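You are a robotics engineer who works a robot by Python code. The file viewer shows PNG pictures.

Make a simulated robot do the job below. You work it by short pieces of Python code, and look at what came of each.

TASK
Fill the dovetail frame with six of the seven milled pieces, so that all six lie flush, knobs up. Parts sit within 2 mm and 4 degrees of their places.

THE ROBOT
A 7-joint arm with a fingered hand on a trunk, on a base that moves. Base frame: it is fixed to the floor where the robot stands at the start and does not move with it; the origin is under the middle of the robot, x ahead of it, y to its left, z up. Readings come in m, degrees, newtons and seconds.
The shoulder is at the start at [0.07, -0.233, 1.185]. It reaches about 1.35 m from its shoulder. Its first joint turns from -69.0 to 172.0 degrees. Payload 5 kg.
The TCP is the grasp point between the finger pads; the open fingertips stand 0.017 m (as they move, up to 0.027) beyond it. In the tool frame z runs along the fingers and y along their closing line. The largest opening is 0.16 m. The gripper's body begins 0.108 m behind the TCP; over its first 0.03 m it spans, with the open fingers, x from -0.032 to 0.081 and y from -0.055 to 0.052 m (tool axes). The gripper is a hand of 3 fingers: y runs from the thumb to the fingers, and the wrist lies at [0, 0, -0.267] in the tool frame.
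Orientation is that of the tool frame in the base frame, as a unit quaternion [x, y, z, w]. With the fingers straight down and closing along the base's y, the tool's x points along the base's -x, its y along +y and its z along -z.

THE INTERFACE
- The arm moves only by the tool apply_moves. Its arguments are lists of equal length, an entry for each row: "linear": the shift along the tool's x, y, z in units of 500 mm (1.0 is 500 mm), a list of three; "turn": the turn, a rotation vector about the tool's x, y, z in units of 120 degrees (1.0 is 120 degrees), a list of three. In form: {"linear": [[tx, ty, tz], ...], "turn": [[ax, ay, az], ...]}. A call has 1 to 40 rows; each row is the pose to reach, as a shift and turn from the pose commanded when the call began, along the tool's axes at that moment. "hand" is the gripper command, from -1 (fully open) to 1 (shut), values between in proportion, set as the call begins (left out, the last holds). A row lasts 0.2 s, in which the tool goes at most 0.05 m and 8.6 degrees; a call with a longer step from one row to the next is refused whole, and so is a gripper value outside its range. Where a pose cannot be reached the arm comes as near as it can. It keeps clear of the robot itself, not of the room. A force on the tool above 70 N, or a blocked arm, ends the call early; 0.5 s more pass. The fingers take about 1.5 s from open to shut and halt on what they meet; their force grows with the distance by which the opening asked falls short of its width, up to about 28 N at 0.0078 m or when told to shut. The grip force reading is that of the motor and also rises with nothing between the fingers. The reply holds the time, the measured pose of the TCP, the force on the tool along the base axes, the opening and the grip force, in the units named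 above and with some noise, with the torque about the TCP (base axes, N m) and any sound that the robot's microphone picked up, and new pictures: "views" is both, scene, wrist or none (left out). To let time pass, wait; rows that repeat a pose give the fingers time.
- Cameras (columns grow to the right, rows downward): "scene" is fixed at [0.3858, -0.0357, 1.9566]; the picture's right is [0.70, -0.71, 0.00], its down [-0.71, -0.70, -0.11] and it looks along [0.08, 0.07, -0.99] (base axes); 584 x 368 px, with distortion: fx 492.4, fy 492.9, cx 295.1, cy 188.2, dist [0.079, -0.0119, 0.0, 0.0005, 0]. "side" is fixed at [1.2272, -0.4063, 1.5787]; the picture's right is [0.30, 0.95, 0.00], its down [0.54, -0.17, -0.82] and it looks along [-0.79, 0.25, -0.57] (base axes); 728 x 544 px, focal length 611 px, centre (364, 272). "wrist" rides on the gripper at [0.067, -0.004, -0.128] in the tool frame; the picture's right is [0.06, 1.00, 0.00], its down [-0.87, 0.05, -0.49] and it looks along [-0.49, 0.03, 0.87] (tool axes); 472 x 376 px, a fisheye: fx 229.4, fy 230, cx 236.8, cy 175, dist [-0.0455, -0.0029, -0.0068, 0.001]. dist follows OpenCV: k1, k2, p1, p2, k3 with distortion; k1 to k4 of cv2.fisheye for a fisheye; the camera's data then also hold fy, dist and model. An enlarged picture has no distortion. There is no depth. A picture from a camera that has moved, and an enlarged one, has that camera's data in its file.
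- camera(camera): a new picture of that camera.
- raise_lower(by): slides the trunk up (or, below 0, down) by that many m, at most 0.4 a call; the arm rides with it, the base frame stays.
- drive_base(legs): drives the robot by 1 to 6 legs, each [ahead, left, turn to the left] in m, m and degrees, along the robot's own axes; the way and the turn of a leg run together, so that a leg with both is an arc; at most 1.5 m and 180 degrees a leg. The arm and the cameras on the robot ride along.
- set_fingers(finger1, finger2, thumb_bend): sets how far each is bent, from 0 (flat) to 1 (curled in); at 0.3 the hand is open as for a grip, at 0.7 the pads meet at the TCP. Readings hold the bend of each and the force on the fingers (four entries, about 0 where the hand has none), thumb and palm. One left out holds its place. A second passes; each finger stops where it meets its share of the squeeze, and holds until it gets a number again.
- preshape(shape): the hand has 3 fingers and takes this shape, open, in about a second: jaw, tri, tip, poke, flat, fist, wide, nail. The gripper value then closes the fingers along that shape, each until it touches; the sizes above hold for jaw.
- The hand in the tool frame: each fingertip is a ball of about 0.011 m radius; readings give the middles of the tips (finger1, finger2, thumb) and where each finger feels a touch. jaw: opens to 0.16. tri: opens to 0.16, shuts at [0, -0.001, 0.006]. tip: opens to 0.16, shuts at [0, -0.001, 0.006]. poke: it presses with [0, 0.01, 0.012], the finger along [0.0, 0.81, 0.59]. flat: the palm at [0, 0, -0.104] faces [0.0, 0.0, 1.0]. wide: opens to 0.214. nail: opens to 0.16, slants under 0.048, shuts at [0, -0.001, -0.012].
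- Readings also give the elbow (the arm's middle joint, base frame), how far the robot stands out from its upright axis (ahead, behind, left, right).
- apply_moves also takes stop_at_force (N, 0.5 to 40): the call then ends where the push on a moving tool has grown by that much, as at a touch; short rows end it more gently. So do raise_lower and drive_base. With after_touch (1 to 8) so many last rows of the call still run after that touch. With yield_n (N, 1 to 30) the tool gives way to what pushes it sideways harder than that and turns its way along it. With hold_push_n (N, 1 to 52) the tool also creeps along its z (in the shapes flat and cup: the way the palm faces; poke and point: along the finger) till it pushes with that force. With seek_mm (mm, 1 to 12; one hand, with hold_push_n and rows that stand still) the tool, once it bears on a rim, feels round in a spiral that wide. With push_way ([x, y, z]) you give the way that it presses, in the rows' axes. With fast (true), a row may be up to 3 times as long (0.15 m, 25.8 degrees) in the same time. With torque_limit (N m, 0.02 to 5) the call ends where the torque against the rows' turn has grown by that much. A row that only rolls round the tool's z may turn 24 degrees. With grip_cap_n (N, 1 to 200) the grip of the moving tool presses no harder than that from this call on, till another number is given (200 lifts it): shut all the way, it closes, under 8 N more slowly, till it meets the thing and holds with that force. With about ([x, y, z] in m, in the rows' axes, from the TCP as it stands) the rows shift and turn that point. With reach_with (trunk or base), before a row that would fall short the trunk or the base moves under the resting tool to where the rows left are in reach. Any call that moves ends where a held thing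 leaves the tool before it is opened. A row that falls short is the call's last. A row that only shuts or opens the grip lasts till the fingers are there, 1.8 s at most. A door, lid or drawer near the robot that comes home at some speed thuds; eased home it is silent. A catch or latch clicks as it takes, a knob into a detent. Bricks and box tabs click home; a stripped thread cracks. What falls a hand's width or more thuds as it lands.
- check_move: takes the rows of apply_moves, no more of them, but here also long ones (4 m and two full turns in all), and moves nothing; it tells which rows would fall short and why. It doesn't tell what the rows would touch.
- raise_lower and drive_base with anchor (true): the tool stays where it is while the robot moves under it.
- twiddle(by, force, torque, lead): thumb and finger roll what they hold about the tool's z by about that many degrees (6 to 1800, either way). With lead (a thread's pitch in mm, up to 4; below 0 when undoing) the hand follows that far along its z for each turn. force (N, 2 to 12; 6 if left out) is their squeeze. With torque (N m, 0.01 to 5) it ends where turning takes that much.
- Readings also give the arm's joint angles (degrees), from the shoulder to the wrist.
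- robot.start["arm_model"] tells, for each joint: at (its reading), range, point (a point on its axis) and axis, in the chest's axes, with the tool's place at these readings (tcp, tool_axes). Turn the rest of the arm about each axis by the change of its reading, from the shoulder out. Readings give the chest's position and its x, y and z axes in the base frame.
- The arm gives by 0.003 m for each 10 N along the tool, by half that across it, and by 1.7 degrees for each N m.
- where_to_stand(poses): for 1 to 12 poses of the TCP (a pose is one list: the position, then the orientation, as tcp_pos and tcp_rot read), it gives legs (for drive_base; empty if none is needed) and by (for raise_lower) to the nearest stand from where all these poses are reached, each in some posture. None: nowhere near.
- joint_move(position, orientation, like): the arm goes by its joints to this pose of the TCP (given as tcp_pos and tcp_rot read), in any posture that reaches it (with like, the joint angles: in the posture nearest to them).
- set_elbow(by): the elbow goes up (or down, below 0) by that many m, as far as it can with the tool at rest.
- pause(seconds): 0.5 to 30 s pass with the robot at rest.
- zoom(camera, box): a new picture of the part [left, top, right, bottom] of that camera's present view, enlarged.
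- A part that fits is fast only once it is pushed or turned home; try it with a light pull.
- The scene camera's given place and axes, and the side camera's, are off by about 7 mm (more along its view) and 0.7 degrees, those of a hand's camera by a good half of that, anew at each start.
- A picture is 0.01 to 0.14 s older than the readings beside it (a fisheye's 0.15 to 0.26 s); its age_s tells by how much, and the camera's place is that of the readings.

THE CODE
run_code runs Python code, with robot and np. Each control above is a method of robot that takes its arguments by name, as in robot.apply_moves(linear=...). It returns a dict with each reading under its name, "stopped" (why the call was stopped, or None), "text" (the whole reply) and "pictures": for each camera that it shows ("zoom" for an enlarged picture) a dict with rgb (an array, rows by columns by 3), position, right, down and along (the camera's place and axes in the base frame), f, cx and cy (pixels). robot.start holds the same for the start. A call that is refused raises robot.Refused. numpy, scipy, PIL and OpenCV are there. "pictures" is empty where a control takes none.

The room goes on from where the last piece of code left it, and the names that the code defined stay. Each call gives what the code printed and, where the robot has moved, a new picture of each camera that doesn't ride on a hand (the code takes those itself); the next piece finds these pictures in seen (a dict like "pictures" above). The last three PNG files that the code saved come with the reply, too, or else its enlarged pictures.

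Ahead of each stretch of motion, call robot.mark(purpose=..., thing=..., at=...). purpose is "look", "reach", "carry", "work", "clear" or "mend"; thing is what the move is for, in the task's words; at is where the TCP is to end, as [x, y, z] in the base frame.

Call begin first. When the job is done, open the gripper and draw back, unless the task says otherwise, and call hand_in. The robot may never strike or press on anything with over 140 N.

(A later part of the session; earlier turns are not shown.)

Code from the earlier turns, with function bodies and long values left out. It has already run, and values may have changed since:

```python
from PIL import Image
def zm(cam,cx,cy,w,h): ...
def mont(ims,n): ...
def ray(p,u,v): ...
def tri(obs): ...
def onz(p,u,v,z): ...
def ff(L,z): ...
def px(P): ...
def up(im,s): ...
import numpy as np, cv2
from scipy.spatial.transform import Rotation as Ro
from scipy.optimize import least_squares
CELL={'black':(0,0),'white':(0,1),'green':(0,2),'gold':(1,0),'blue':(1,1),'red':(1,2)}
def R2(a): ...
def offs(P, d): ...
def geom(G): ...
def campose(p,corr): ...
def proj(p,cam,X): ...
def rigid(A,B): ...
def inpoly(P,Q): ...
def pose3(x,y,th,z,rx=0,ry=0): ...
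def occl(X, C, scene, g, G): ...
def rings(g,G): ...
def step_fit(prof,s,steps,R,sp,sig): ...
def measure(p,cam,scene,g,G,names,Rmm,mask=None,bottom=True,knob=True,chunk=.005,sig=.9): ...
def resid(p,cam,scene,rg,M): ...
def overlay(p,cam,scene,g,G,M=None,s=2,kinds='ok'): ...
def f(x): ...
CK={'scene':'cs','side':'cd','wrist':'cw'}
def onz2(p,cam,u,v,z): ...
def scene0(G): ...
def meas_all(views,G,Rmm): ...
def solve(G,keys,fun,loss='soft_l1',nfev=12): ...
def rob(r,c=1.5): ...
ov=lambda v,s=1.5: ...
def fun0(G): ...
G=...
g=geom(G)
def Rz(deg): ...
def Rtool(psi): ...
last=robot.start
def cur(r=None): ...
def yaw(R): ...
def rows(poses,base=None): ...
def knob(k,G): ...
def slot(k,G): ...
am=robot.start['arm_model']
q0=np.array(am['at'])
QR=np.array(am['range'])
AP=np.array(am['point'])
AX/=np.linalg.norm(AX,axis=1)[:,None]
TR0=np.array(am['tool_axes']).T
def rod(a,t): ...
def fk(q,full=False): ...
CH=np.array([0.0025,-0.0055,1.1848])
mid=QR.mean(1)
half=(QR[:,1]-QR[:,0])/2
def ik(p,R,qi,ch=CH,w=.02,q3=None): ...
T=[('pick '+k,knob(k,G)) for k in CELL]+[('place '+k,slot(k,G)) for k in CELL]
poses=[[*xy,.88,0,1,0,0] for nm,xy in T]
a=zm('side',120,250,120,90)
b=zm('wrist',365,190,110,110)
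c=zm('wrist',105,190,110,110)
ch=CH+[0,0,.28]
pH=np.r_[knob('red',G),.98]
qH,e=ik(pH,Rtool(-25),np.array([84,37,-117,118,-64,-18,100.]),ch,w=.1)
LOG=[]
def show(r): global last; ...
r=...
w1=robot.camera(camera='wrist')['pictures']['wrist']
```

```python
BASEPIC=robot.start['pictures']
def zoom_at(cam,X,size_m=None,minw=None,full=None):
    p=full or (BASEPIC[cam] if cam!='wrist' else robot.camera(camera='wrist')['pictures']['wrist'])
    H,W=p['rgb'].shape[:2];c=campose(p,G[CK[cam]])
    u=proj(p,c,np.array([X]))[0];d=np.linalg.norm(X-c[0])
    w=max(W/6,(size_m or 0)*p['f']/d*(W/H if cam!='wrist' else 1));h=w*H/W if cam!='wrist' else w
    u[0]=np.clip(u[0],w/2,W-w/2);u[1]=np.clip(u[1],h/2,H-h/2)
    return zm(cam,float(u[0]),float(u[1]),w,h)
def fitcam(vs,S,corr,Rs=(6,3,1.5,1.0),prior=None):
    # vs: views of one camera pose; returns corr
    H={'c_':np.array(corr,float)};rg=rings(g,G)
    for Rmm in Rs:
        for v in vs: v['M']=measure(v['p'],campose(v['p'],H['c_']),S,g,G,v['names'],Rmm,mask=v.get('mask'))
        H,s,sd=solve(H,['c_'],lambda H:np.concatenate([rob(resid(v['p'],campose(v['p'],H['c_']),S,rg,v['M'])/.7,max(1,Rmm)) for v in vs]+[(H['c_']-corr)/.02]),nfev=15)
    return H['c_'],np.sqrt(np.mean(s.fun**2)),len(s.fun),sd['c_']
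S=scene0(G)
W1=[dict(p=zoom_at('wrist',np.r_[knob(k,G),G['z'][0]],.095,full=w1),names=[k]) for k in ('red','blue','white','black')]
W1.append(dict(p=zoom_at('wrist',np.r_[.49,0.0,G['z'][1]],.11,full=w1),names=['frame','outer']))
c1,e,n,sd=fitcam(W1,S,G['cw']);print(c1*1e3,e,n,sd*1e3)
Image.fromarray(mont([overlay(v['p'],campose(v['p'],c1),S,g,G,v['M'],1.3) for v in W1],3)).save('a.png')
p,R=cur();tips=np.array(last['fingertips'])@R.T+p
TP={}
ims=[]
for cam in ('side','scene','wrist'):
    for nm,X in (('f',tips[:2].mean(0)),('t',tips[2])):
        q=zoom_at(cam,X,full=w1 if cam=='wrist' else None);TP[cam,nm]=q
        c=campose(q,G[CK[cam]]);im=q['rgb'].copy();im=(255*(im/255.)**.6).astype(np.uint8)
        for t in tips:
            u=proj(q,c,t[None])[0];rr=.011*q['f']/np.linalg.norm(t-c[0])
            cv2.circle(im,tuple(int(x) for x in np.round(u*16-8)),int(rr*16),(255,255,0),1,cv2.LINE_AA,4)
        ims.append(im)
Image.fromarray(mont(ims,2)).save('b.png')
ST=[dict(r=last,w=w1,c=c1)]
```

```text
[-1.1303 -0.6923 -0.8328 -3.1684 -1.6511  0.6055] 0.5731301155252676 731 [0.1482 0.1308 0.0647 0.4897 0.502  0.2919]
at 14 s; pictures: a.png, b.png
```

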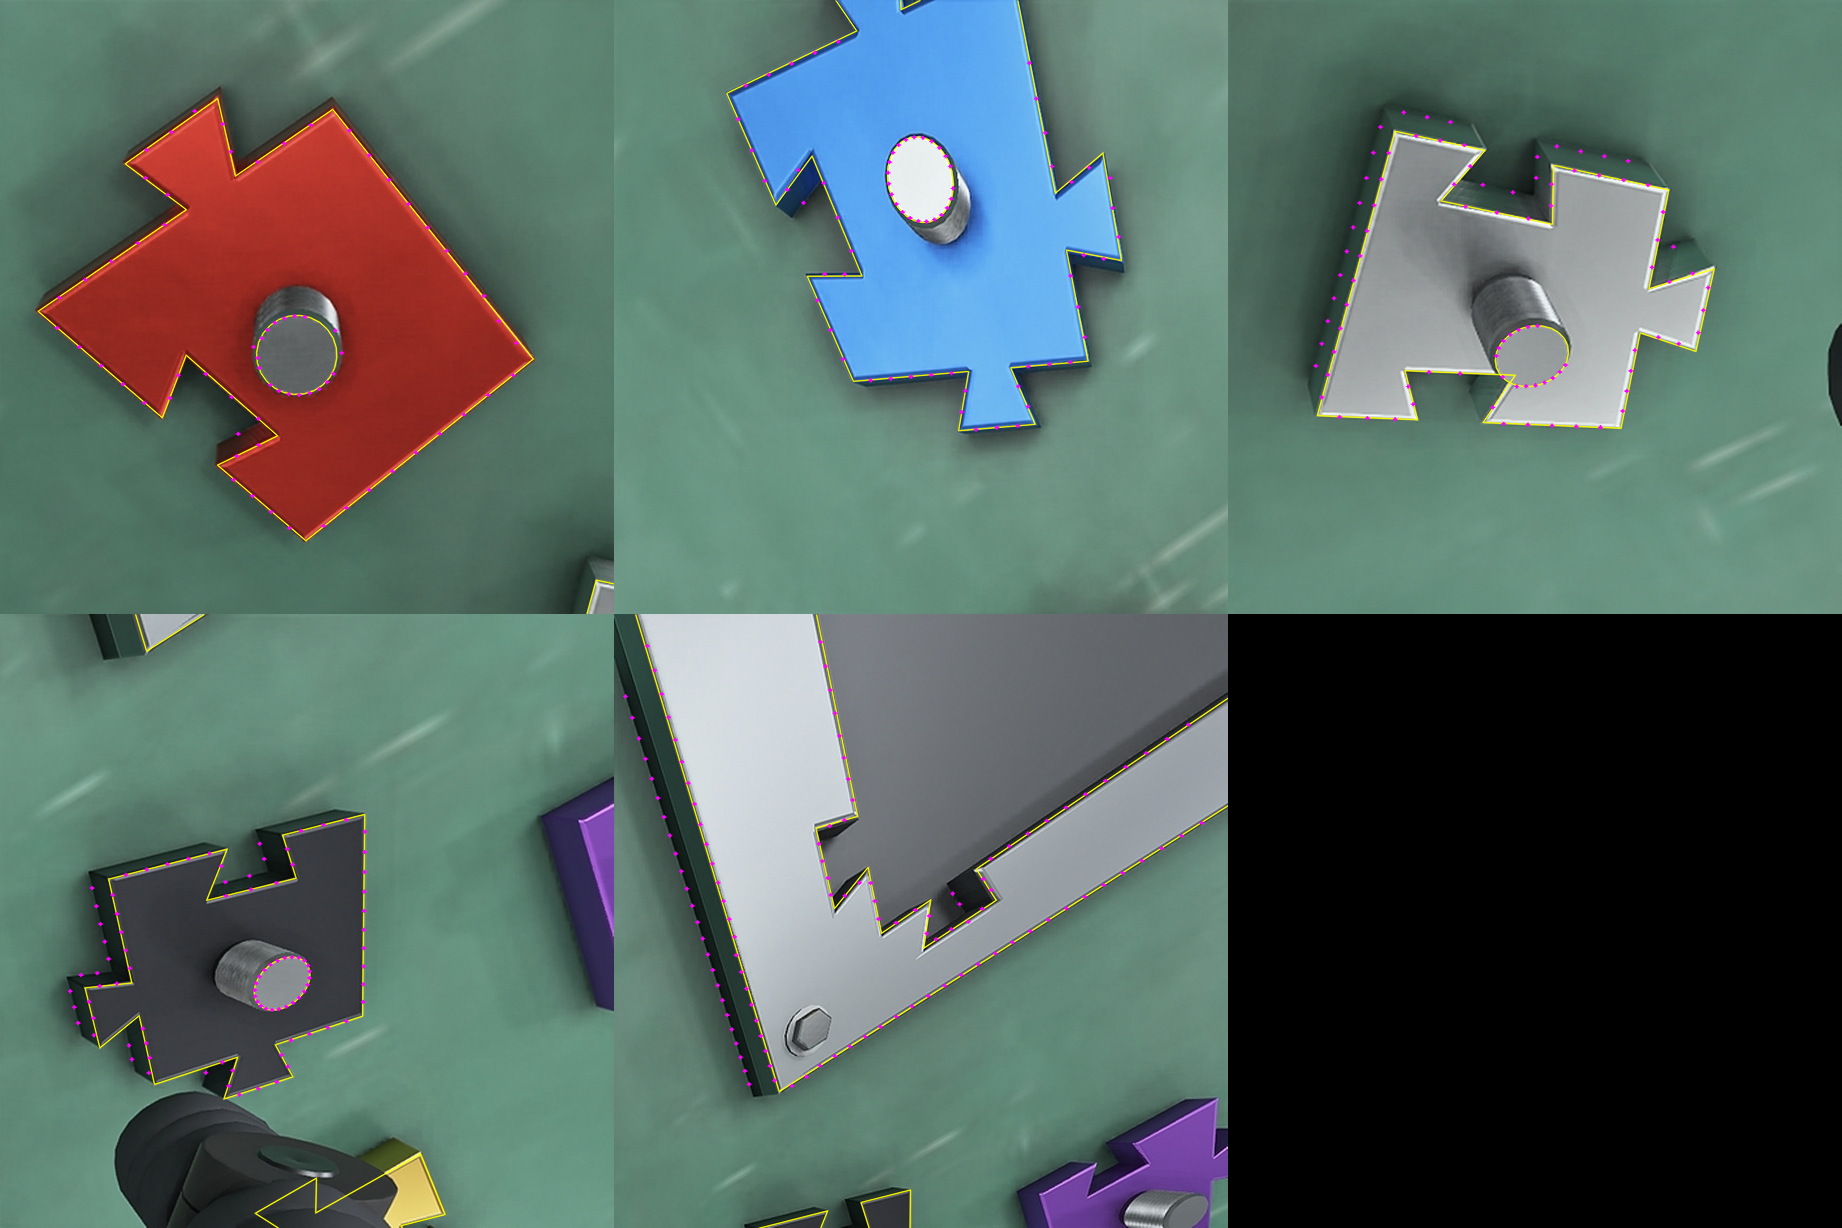

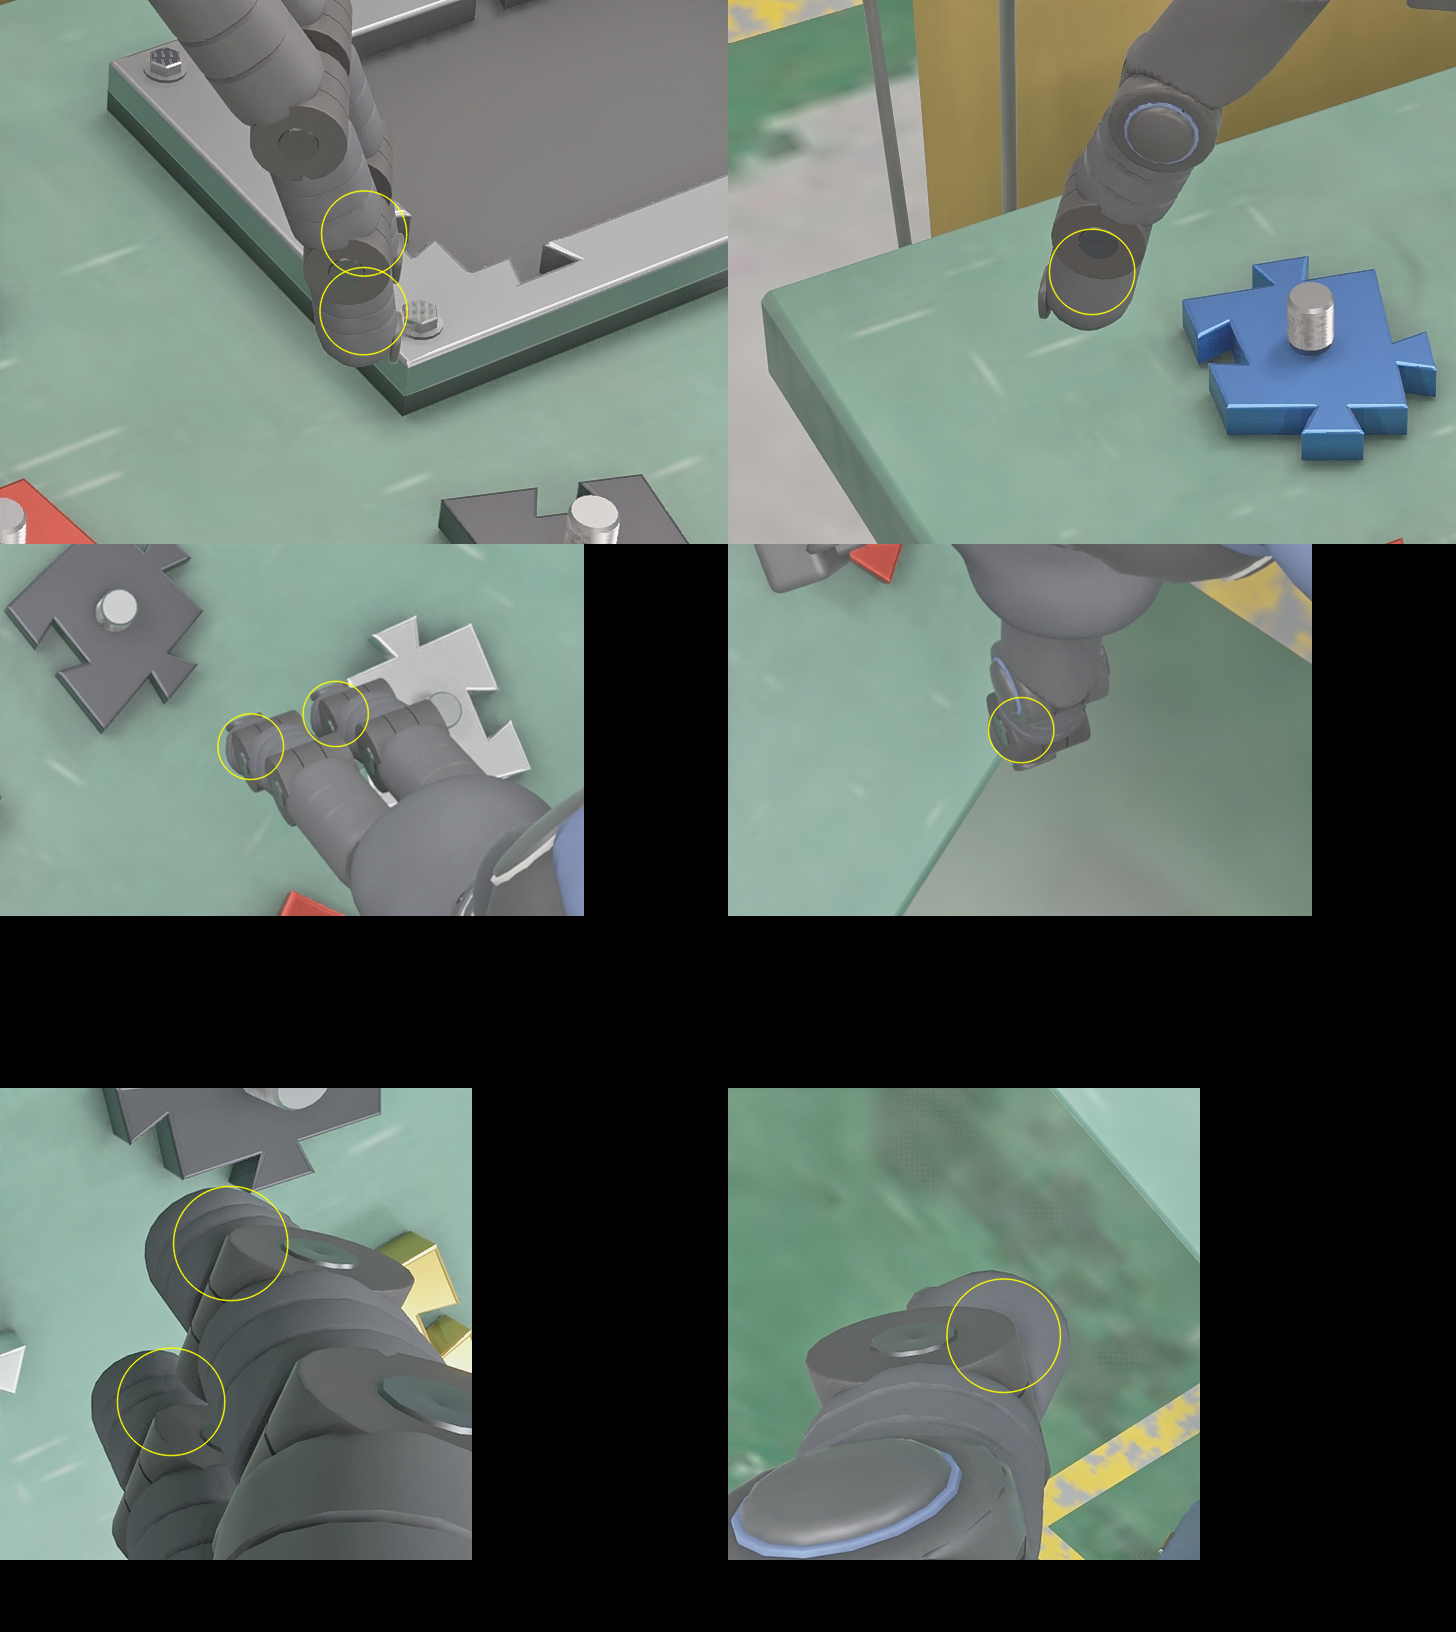

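```python
def sph_pts(cam,X,r,p,angs):
    v=X-cam[0];d=np.linalg.norm(v);v/=d;e1=cam[1][:,0]-v*(v@cam[1][:,0]);e1/=np.linalg.norm(e1);e2=np.cross(v,e1)
    a=np.radians(angs)[:,None];return X-v*r*r/d+(np.cos(a)*e1+np.sin(a)*e2)*r*np.sqrt(1-r*r/d/d)
def sph_meas(p,cam,X,angs,R=22):
    u=proj(p,cam,sph_pts(cam,X,.011,p,angs));c=proj(p,cam,X[None])[0];out=[]
    im=cv2.GaussianBlur(p['rgb'].astype(np.float32),(0,0),1)
    for q in u:
        n=(q-c)/np.linalg.norm(q-c);s=np.arange(-R,R,.5);U=q+s[:,None]*n-.5
        pr=cv2.remap(im,U[None,:,0].astype(np.float32),U[None,:,1].astype(np.float32),cv2.INTER_LINEAR)[0]
        f_=pr[:,1]*2-pr[:,0]*1.0
        gr=np.gradient(f_);out.append(q+n*s[gr.argmax()])
    return np.array(out)
spec=[('side','t',2,np.arange(30,125,8)),('side','f',1,np.arange(70,160,8)),('wrist','f',0,np.arange(160,250,8)),('wrist','f',1,np.arange(170,260,8)),('wrist','t',2,np.arange(-100,10,8))]
camof=lambda c,q:campose(q,c1 if c=='wrist' else G[CK[c]])
SM=[]
for c,nm,i,an in spec:
    q=TP[c,nm];cam=camof(c,q);U=sph_meas(q,cam,tips[i],an,R=22 if c=='side' else 26);SM.append((c,nm,i,q,cam,U))
def f(x):
    r=[]
    for c,nm,i,q,cam,U in SM:
        D=np.c_[(U[:,0]-q['cx'])/q['f'],(U[:,1]-q['cy'])/q['f'],np.ones(len(U))]@cam[1].T;D/=np.linalg.norm(D,axis=1)[:,None]
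        r.append((np.linalg.norm(np.cross(D,tips[i]+x[:3]-cam[0]),axis=1)-x[3])/.0003)
    return np.r_[np.concatenate(r),(x[3]-.011)/.0005]
s=least_squares(f,[0,0,0,.011],loss='cauchy',x_scale=.001);print(s.x*1e3,s.fun.round(1));off1=s.x[:3].copy()
ims=[]
for c,nm,i,q,cam,U in SM+[('scene','f',0,TP['scene','f'],camof('scene',TP['scene','f']),[])]:
    im=(255*(q['rgb']/255.)**.6).astype(np.uint8)
    for t in tips:
        u=proj(q,cam,sph_pts(cam,t+off1,s.x[3],q,np.arange(0,360,6)));cv2.polylines(im,[np.round(u*16-8).astype(np.int32)],True,(255,255,0),1,cv2.LINE_AA,4)
    for u in U: cv2.circle(im,tuple(int(x) for x in np.round(u*16-8)),24,(255,0,255),-1,cv2.LINE_AA,4)
    ims.append(im[:400,100:520] if c!='wrist' else im[:400,:420])
Image.fromarray(up(mont(ims,3),1.3)).save('a.png')
```

```text
[ 2.1977 -0.8892 -2.6788 11.0608] [ -0.2  -0.1  -0.8  -0.6  -0.1  -0.2  -0.1   0.7   1.4   1.6   1.7   2.   -5.1  -4.6 -16.1   1.8  -1.7  -1.1  -1.2  -0.1   0.7   0.9   0.8   2.1  -2.1  -2.1
  -1.6  -0.7  -1.   -0.6  -0.7  -0.7  -0.7  -0.5  -0.9  -0.7   0.2   0.    0.3   0.7   1.    0.9   0.5   0.2  -0.1  -0.4  -0.7  -0.7   3.3   3.6   3.9   3.6
   3.    2.3   2.2   1.7   1.2   1.1   0.4   0.4  -0.3  -0.9   0.1]
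at 14 s; pictures: a.png
```

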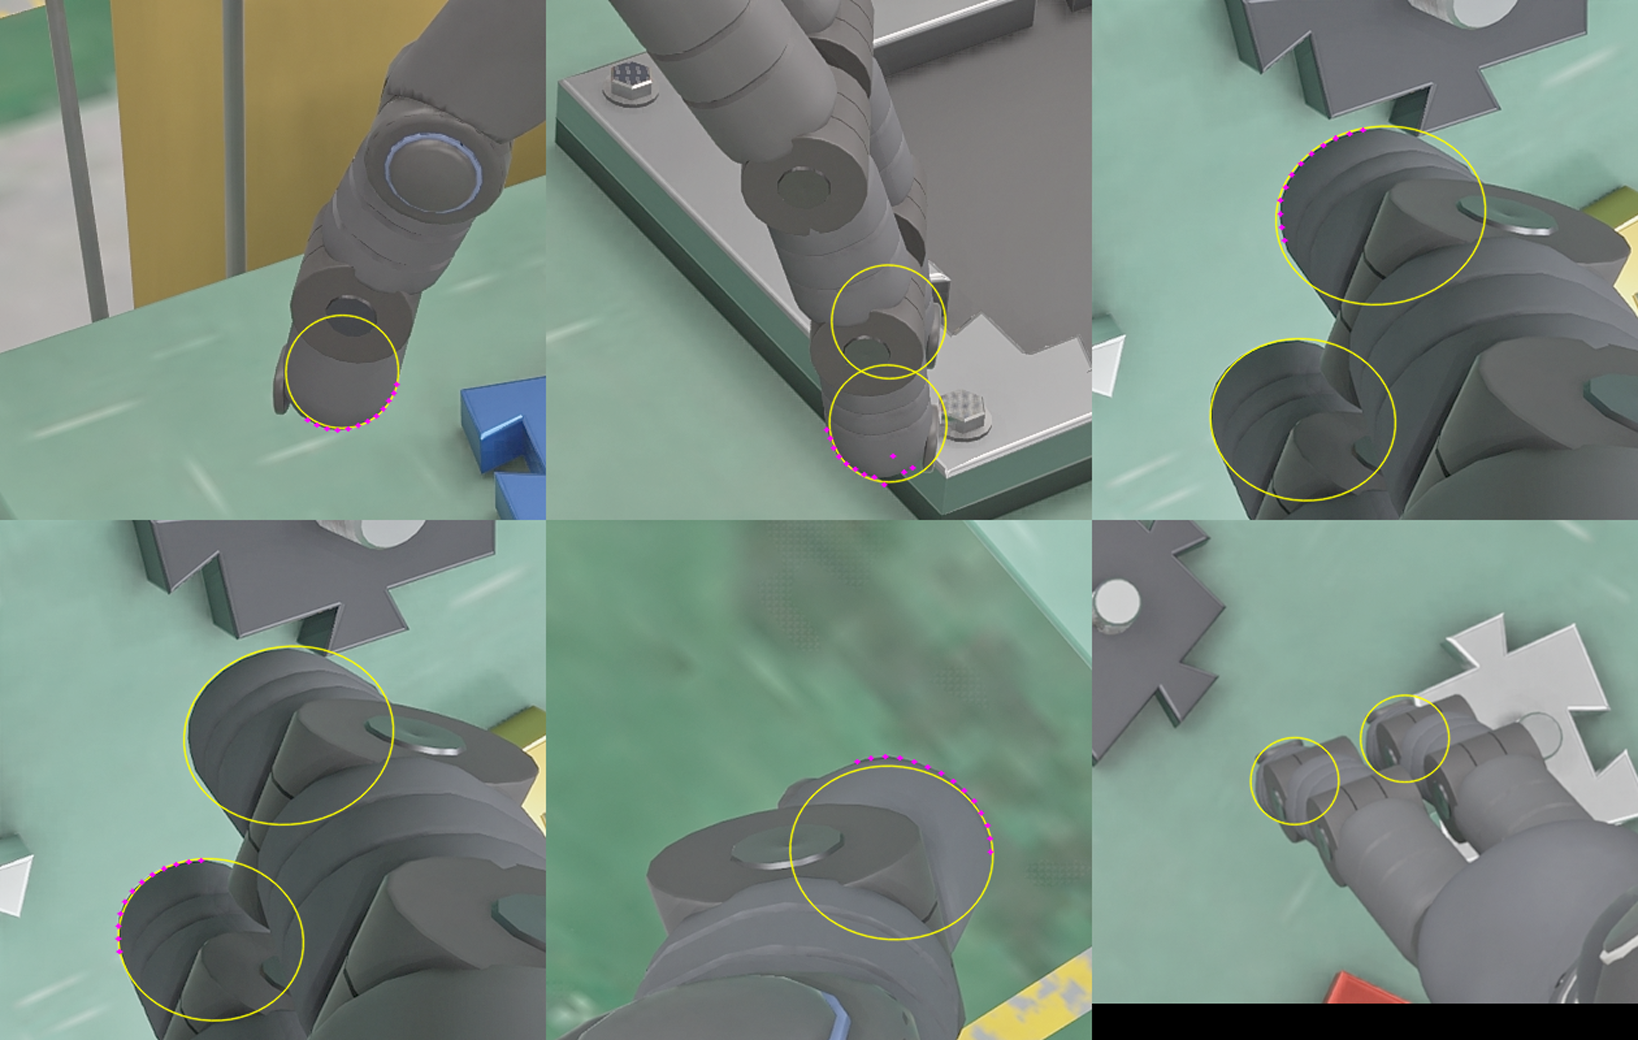

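```python
def hand_for(w): return 1-2*w/.16
def ease(s): return s*s*(3-2*s)
def ramp(n,k=2):
    v=np.minimum(np.minimum(np.arange(1,n+1),np.arange(n,0,-1))/(k+1),1);return np.cumsum(v)/v.sum()
def line(p1,psi1,n,R1=None):
    p0,R0=cur();R1=Rtool(psi1) if R1 is None else R1;rv=Ro.from_matrix(R1@R0.T).as_rotvec()
    return [(p0+(np.array(p1)-p0)*s,Ro.from_rotvec(rv*s).as_matrix()@R0) for s in ramp(n)]
def go(poses,check=True,**kw):
    a=rows(poses)
    if check:
        t=robot.check_move(**a)['text']
        if 'short' in t.split('\n')[0] and 'would' in t: raise RuntimeError(t)
    return show(robot.apply_moves(**a,**kw))
# hand-eye from this stand
p,R=cur();camM=campose(w1,c1);nom=campose(w1,np.zeros(6))
Rt_nom=R.T@nom[1];pt_nom=R.T@(nom[0]-p);print(pt_nom)
HE=(R.T@(camM[0]-(p+off1)),R.T@camM[1]);print(HE[0])
OFF=off1.copy()
KT=np.array([0,.004,0])   # where the knob's axis stands in the tool frame when held
def grasp_xyz(k,psi,h):
    return np.r_[knob(k,G),G['z'][0]+h]-Rtool(psi)@KT-OFF
tgt=grasp_xyz('red',-25,.046);print(tgt)
print(robot.check_move(**rows(line(tgt,-25,7)))['text'])
robot.mark(purpose='reach',thing='red piece',at=grasp_xyz('red',-25,.0215).tolist())
r=go(line(tgt,-25,7),hand=hand_for(.021))
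w2=robot.camera(camera='wrist')['pictures']['wrist']
W2=[dict(p=zoom_at('wrist',np.r_[knob('red',G),G['z'][0]],.1,full=w2),names=['red'])]
sv=zoom_at('side',np.r_[knob('red',G),G['z'][0]+.02])
Image.fromarray(mont([up(w2['rgb'],1.4),up(W2[0]['p']['rgb'],1.2),sv['rgb']],3)).save('a.png')
```

```text
[ 0.0666 -0.004  -0.1264]
[ 0.0699 -0.0053 -0.1294]
[ 0.5565 -0.1601  0.9102]
every row is in reach
fingertips at the last pose, as now bent (base frame): [[0.581, -0.072, 0.904], [0.609, -0.084, 0.904], [0.518, -0.243, 0.904]]
t 15.9 stopped None | tcp [ 0.5565 -0.1601  0.9087] yaw -24.96 z-axis [ 0.0009  0.0039 -1.    ] | F [0.1, 0.1, 0.0] Tq [0.02, -0.02, 0.01] | w 0.0548 gf 0.0 [0.1, 0.0, 0.0, 0.0, 0.1, 0.0] 
   tips [[0.0153, 0.0311, 0.0061], [-0.0151, 0.0311, 0.006], [-0.0002, -0.0453, 0.0056]] q [90.6, 36.7, -119.2, 123.4, -65.0, -15.2, 108.2]
at 16 s; pictures: scene, side
```

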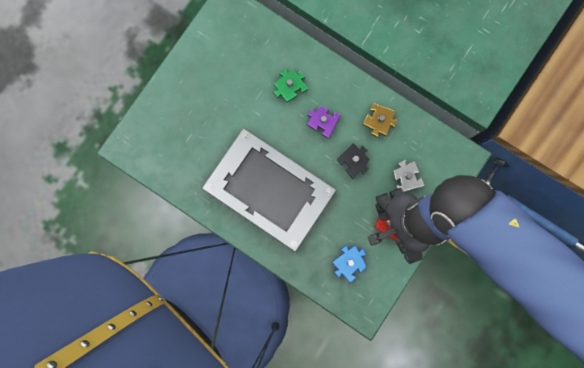

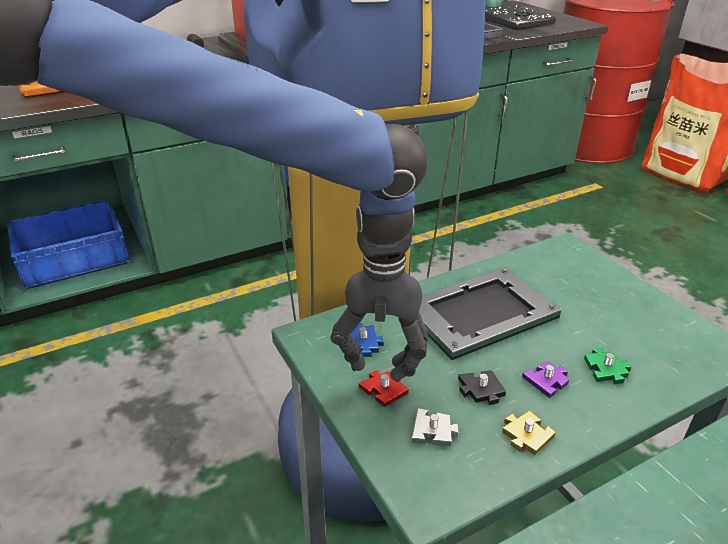

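```python
for pic,rr in ((robot.start['pictures']['wrist'],robot.start),(w1,ST[0]['r']),(w2,last)):
    p,R=cur(rr);nom=campose(pic,np.zeros(6));print(R.T@(nom[0]-p),Ro.from_matrix(R.T@nom[1]).as_rotvec())
w2b=robot.camera(camera='wrist');print(w2b['text'],w2b.keys());w2b=w2b['pictures']['wrist'];print(w2['position'],w2b['position'])
print(robot.check_move(linear=[[0,0,0]],turn=[[0,0,0]])['text'])
W2=[dict(p=zoom_at('wrist',np.r_[knob('red',G),G['z'][0]],.1,full=w2b),names=['red'])]
sv=zoom_at('side',np.r_[knob('red',G),G['z'][0]+.02])
Image.fromarray(mont([up(w2b['rgb'],1.4),up(W2[0]['p']['rgb'],1.2),sv['rgb']],2)).save('a.png')
```

```text
[ 0.0668 -0.0044 -0.1278] [-0.4113 -0.3908  1.4695]
[ 0.0666 -0.004  -0.1264] [-0.4118 -0.3886  1.472 ]
[ 0.066  -0.0042 -0.1286] [-0.4123 -0.3864  1.4727]
taken dict_keys(['stopped', 'text', 'taken', 'pictures'])
[ 0.4948 -0.1366  1.0373] [ 0.4948 -0.1365  1.0373]
every row is in reach
fingertips at the last pose, as now bent (base frame): [[0.553, -0.133, 0.904], [0.58, -0.146, 0.904], [0.545, -0.185, 0.904]]
at 16 s; pictures: scene, side, a.png
```

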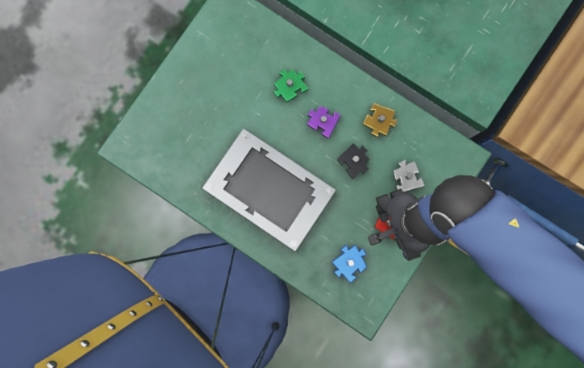

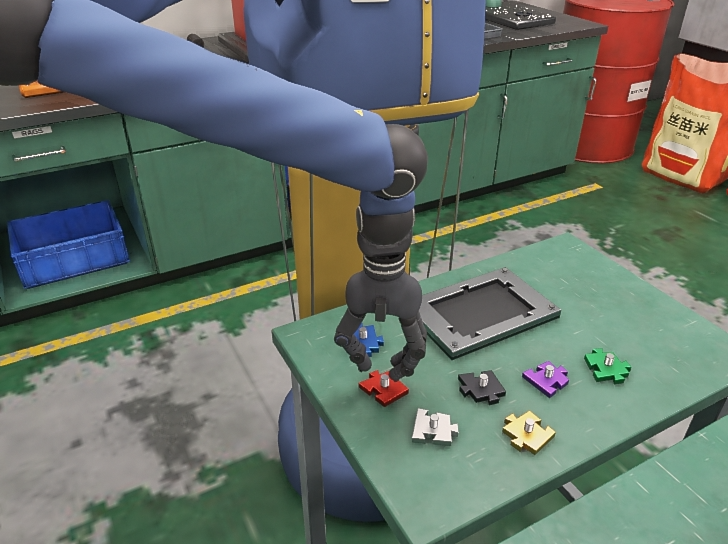

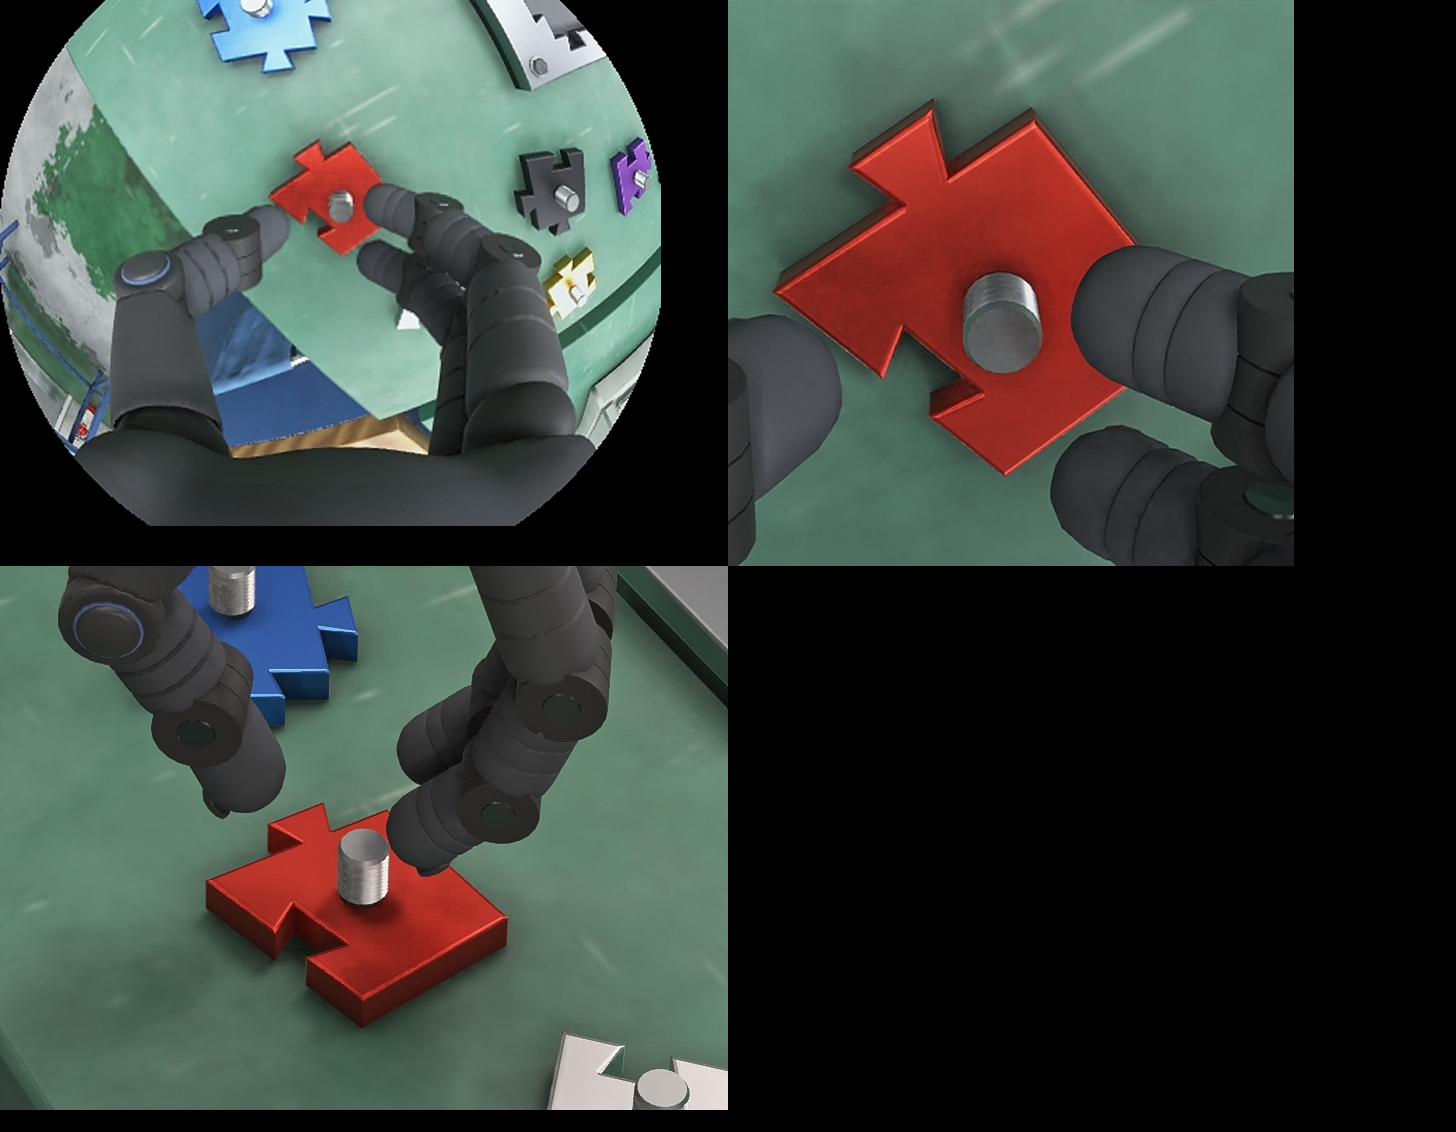

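```python
def finger_balls(tipsT):
    B=[]
    for i,t in enumerate(np.array(tipsT)):
        sg=-1 if i==2 else 1;y=abs(t[1])
        ch=np.array([t,[t[0],sg*(y+.016),-.012],[t[0],sg*max(y+.028,.052),-.045],[t[0],sg*.04,-.11]])
        rs=[.0135,.0165,.0195,.021]
        for j in range(3):
            for s in np.linspace(0,1,7): B.append((ch[j]*(1-s)+ch[j+1]*s,rs[j]*(1-s)+rs[j+1]*s))
    return B
def fmask(p,cam,tool,tipsT,body=False):
    m=np.zeros(p['rgb'].shape[:2],np.uint8);B=finger_balls(tipsT)
    if body: B+=[(np.array([0,0,z]),.06) for z in np.arange(-.13,-.33,-.02)]+[(np.array([.065,0,-.13]),.03)]
    for c,r in B:
        X=tool[0]+tool[1]@c;P=sph_pts(cam,X,r,p,np.arange(0,360,15))
        if ((P-cam[0])@cam[1][:,2]).min()<.004: continue
        cv2.fillConvexPoly(m,np.round(np.clip(proj(p,cam,P),-3e4,3e4)).astype(np.int32),1)
    return m>0
def tool_from_cam(cam):
    R=cam[1]@HE[1].T;return cam[0]-R@HE[0],R
def tint(im,m):
    m=cv2.resize(m.astype(np.uint8),(im.shape[1],im.shape[0]))>0;im=im.copy();im[m]=im[m]*.7+[0,0,60];return im
def tips_for(w): return [[.015,.011+w/2,.006],[-.015,.011+w/2,.006],[0,-.012-w/2,.0055]]
CW=c1.copy()
def locate(targets,S,tipsT,wf=None,Rs=(4,2,1.0),show_=True,c0=None):
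    wf=wf or robot.camera(camera='wrist')['pictures']['wrist']
    c0=CW if c0 is None else c0
    vs=[dict(p=zoom_at('wrist',np.array(X),sz,full=wf),names=nm) for nm,X,sz in targets]
    for v in vs:
        cam=campose(v['p'],c0);v['mask']=fmask(v['p'],cam,tool_from_cam(cam),tipsT)
    c,e,n,sd=fitcam(vs,S,c0,Rs=Rs);tool=tool_from_cam(campose(wf,c))
    print('corr',c*1e3,'rms %.2f n %d'%(e,n),'\n tool in model',tool[0],'yaw %.2f'%yaw(tool[1]),'z-axis',tool[1][:,2],'minus reading',(tool[0]-cur()[0])*1e3)
    if show_: Image.fromarray(mont([tint(overlay(v['p'],campose(v['p'],c),S,g,G,v['M'],1.3),v['mask']) for v in vs],3)).save('a.png')
    ST.append(dict(r=last,w=wf,c=c,vs=vs,S=S,tool=tool))
    return tool
pt=lambda k:([k],np.r_[knob(k,G),G['z'][0]],.1)
tool=locate([pt('red'),pt('black'),(['frame','outer'],[.50,-.01,G['z'][1]],.09)],scene0(G),tips_for(.021),wf=w2b)
print('knob in tool frame',tool[1].T@(np.r_[knob('red',G),G['z'][0]]-tool[0]))
```

```text
corr [-1.8755 -0.5133  0.4263  1.0338  0.6315  0.3754] rms 0.51 n 426 
 tool in model [ 0.5592 -0.1615  0.9069] yaw -24.89 z-axis [-0.0025  0.0096 -1.    ] minus reading [ 2.7197 -1.3964 -1.8384]
knob in tool frame [0.0004 0.0039 0.0454]
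at 16 s; pictures: a.png
```

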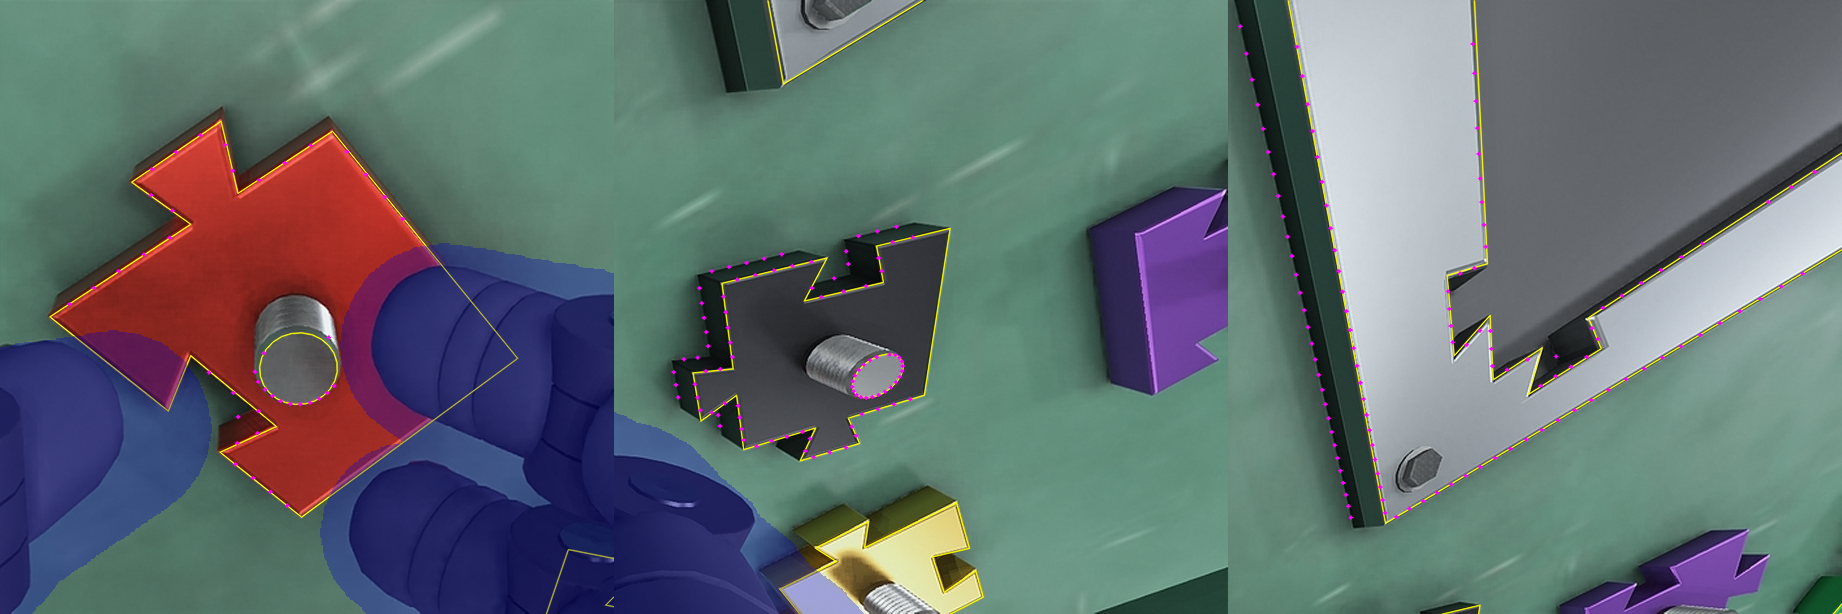

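```python
def mline(tool,p1,R1,n,k=2):
    rv=Ro.from_matrix(R1@tool[1].T).as_rotvec()
    return [(tool[0]+(np.array(p1)-tool[0])*s,Ro.from_rotvec(rv*s).as_matrix()@tool[1]) for s in ramp(n,k)]
def mgo(tool,poses,check=True,**kw):
    a=rows(poses,tool)
    if check:
        t=robot.check_move(**a)['text']
        if not t.startswith('every row'): raise RuntimeError(t)
    return show(robot.apply_moves(**a,**kw))
def grip(v,n=1,**kw): return show(robot.apply_moves(linear=[[0,0,0]]*n,turn=[[0,0,0]]*n,hand=v,**kw))
GH=.0198
pg=np.r_[knob('red',G),G['z'][0]+GH]-tool[1]@KT
r=mgo(tool,mline(tool,pg,tool[1],4),stop_at_force=4)
if r['stopped'] is None:
    r=grip(1.0);print(r['text'])
w3=robot.camera(camera='wrist')['pictures']['wrist']
a=zoom_at('wrist',np.r_[knob('red',G),G['z'][0]],.1,full=w3)
sv=zoom_at('side',np.r_[knob('red',G),G['z'][0]+.02])
Image.fromarray(mont([up(a['rgb'],1.5),up(sv['rgb'],1.3)],2)).save('a.png')
```

```text
t 17.8 stopped None | tcp [ 0.5561 -0.1601  0.8845] yaw -24.96 z-axis [ 0.0009  0.0039 -1.    ] | F [0.0, 0.6, 0.0] Tq [0.03, 0.04, 0.0] | w 0.0221 gf 0.0 [0.0, 0.0, 0.0, 0.0, 0.0, 0.1] 
   tips [[0.0143, 0.0212, 0.0063], [-0.015, 0.0209, 0.0062], [0.0003, -0.0231, 0.0052]] q [89.4, 36.1, -120.5, 122.0, -63.4, -16.4, 107.1]
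t 19.3 stopped None | tcp [ 0.5559 -0.1599  0.8843] yaw -24.96 z-axis [ 0.0009  0.0039 -1.    ] | F [-0.7, -0.3, 0.1] Tq [-0.02, 0.02, -0.02] | w 0.0 gf 19.7 [0.1, 0.0, 0.0, 0.0, 0.1, 0.0] 
   tips [[0.0152, 0.0039, 0.0027], [-0.0147, 0.0043, 0.0029], [0.0004, -0.003, 0.0011]] q [89.4, 36.1, -120.5, 122.0, -63.3, -16.5, 107.1]
clock: 19.3
tcp_pos: [0.5559, -0.1599, 0.8843]
tcp_rot: [0.216, 0.976, 0.002, 0.0]
wrist_force: [-0.7, -0.3, 0.1]
mean force: [-0.05, -0.05, -0.07]
ft_torque: [-0.02, 0.02, -0.02]
gripper_width: 0.0
gripper_force: 19.7
shape: tri
bend: [0.73, 0.73, 0.74]
finger forces: [0.1, 0.0, 0.0, 0.0, 0.1, 0.0]
fingertips: [[0.0152, 0.0039, 0.0027], [-0.0147, 0.0043, 0.0029], [0.0004, -0.003, 0.0011]]
joint angles: [89.4, 36.1, -120.5, 122.0, -63.3, -16.5, 107.1]
elbow: [0.5434, -0.5388, 1.4393]
joints allow a turn about the tool's z of: [60.0, -280.0]
trunk travel left (down, up): [-0.855, 0.085]
robot x, y, heading: [-0.0008, 0.0009, -0.4]
stands out: [0.649, 0.28, 0.28, 0.638]
chest position: [0.0061, -0.0048, 1.4606]
chest axes: [[1.0, 0.0, -0.0044], [0.0, 1.0, 0.0038], [0.0044, -0.0038, 1.0]]
at 19 s; pictures: scene, side, a.png
```

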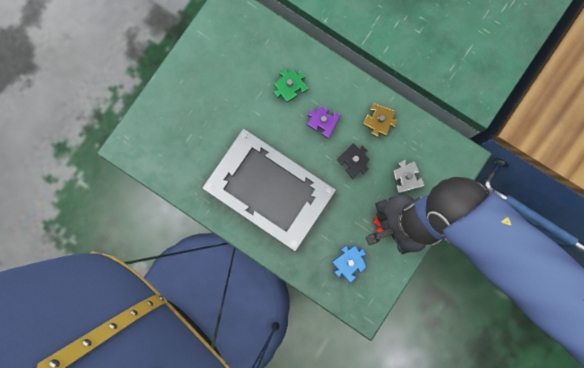

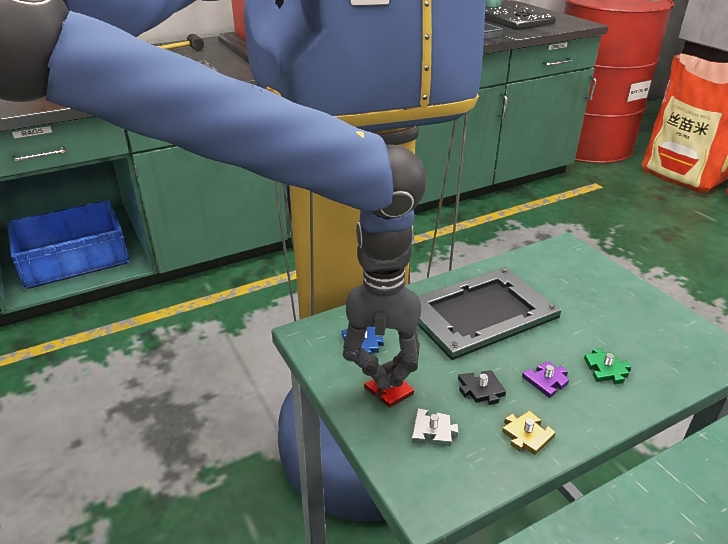

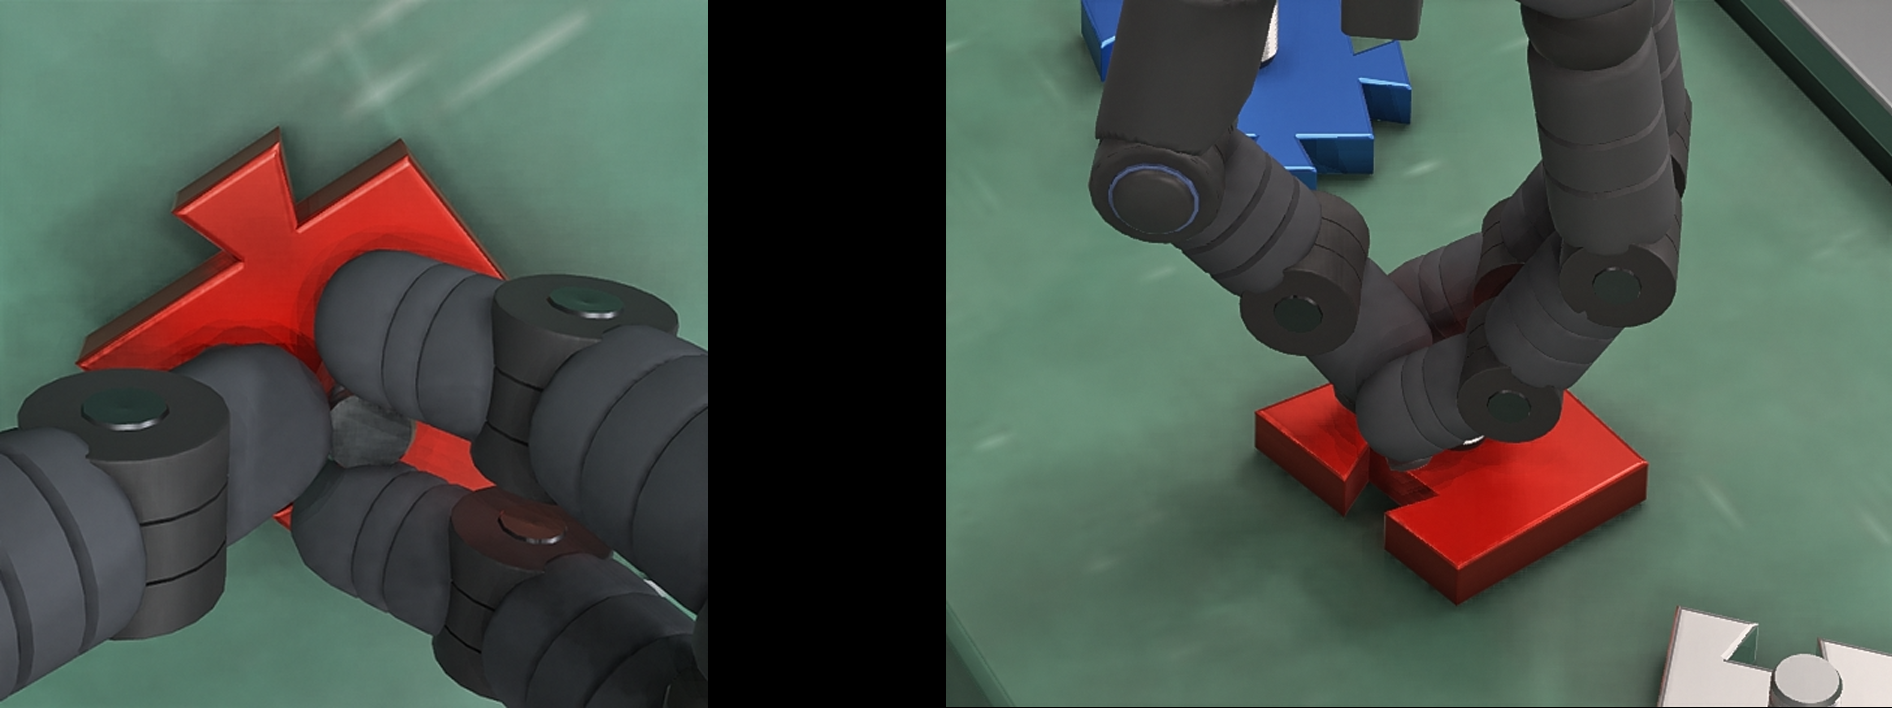

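```python
tool_g=(pg,tool[1])
robot.mark(purpose='mend',thing='red piece',at=(cur()[0]+[0,0,.027]).tolist())
r=mgo(tool_g,mline(tool_g,pg+[0,0,.027],tool[1],4))
r=show(robot.preshape(shape='tip'));print(r['text'])
w4=robot.camera(camera='wrist')['pictures']['wrist']
a=zoom_at('wrist',np.r_[knob('red',G),G['z'][0]],.1,full=w4)
sv=zoom_at('side',np.r_[knob('red',G),G['z'][0]+.04],.2)
Image.fromarray(mont([up(w4['rgb'],1.3),a['rgb'],sv['rgb']],3)).save('a.png')
```

```text
t 20.6 stopped None | tcp [ 0.5569 -0.1597  0.9118] yaw -24.96 z-axis [ 0.0033  0.0054 -1.    ] | F [-0.9, 0.0, 0.0] Tq [-0.04, 0.02, 0.03] | w 0.0 gf 27.9 [0.0, 0.0, 0.0, 0.0, 0.0, 0.1] 
   tips [[0.0145, 0.0036, 0.004], [-0.0142, 0.0033, 0.0033], [-0.0002, -0.0019, 0.0014]] q [91.3, 36.7, -119.2, 123.8, -65.2, -14.7, 108.6]
t 21.5 stopped None | tcp [ 0.5568 -0.1598  0.9115] yaw -24.96 z-axis [ 0.0009  0.0039 -1.    ] | F [0.2, -0.1, 0.3] Tq [0.03, 0.01, -0.01] | w 0.1593 gf 0.0 [0.0, 0.0, 0.0, 0.0, 0.0, 0.1] 
   tips [[0.0147, 0.0837, 0.0093], [-0.0154, 0.088, 0.0076], [0.0004, -0.0877, 0.0068]] q [91.3, 36.6, -119.2, 123.7, -65.2, -14.7, 108.6]
clock: 21.5
tcp_pos: [0.5568, -0.1598, 0.9115]
tcp_rot: [0.216, 0.976, 0.002, 0.0]
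wrist_force: [0.2, -0.1, 0.3]
ft_torque: [0.03, 0.01, -0.01]
gripper_width: 0.1593
gripper_force: 0.0
shape: tip
bend: [0.33, 0.31, 0.32]
finger forces: [0.0, 0.0, 0.0, 0.0, 0.0, 0.1]
fingertips: [[0.0147, 0.0837, 0.0093], [-0.0154, 0.088, 0.0076], [0.0004, -0.0877, 0.0068]]
joint angles: [91.3, 36.6, -119.2, 123.7, -65.2, -14.7, 108.6]
elbow: [0.5407, -0.5409, 1.4549]
trunk travel left (down, up): [-0.855, 0.085]
robot x, y, heading: [-0.0008, 0.0009, -0.4]
stands out: [0.646, 0.28, 0.28, 0.642]
chest position: [0.006, -0.0047, 1.4606]
chest axes: [[1.0, 0.0, -0.0043], [0.0, 1.0, 0.0037], [0.0043, -0.0037, 1.0]]
at 22 s; pictures: scene, side
```

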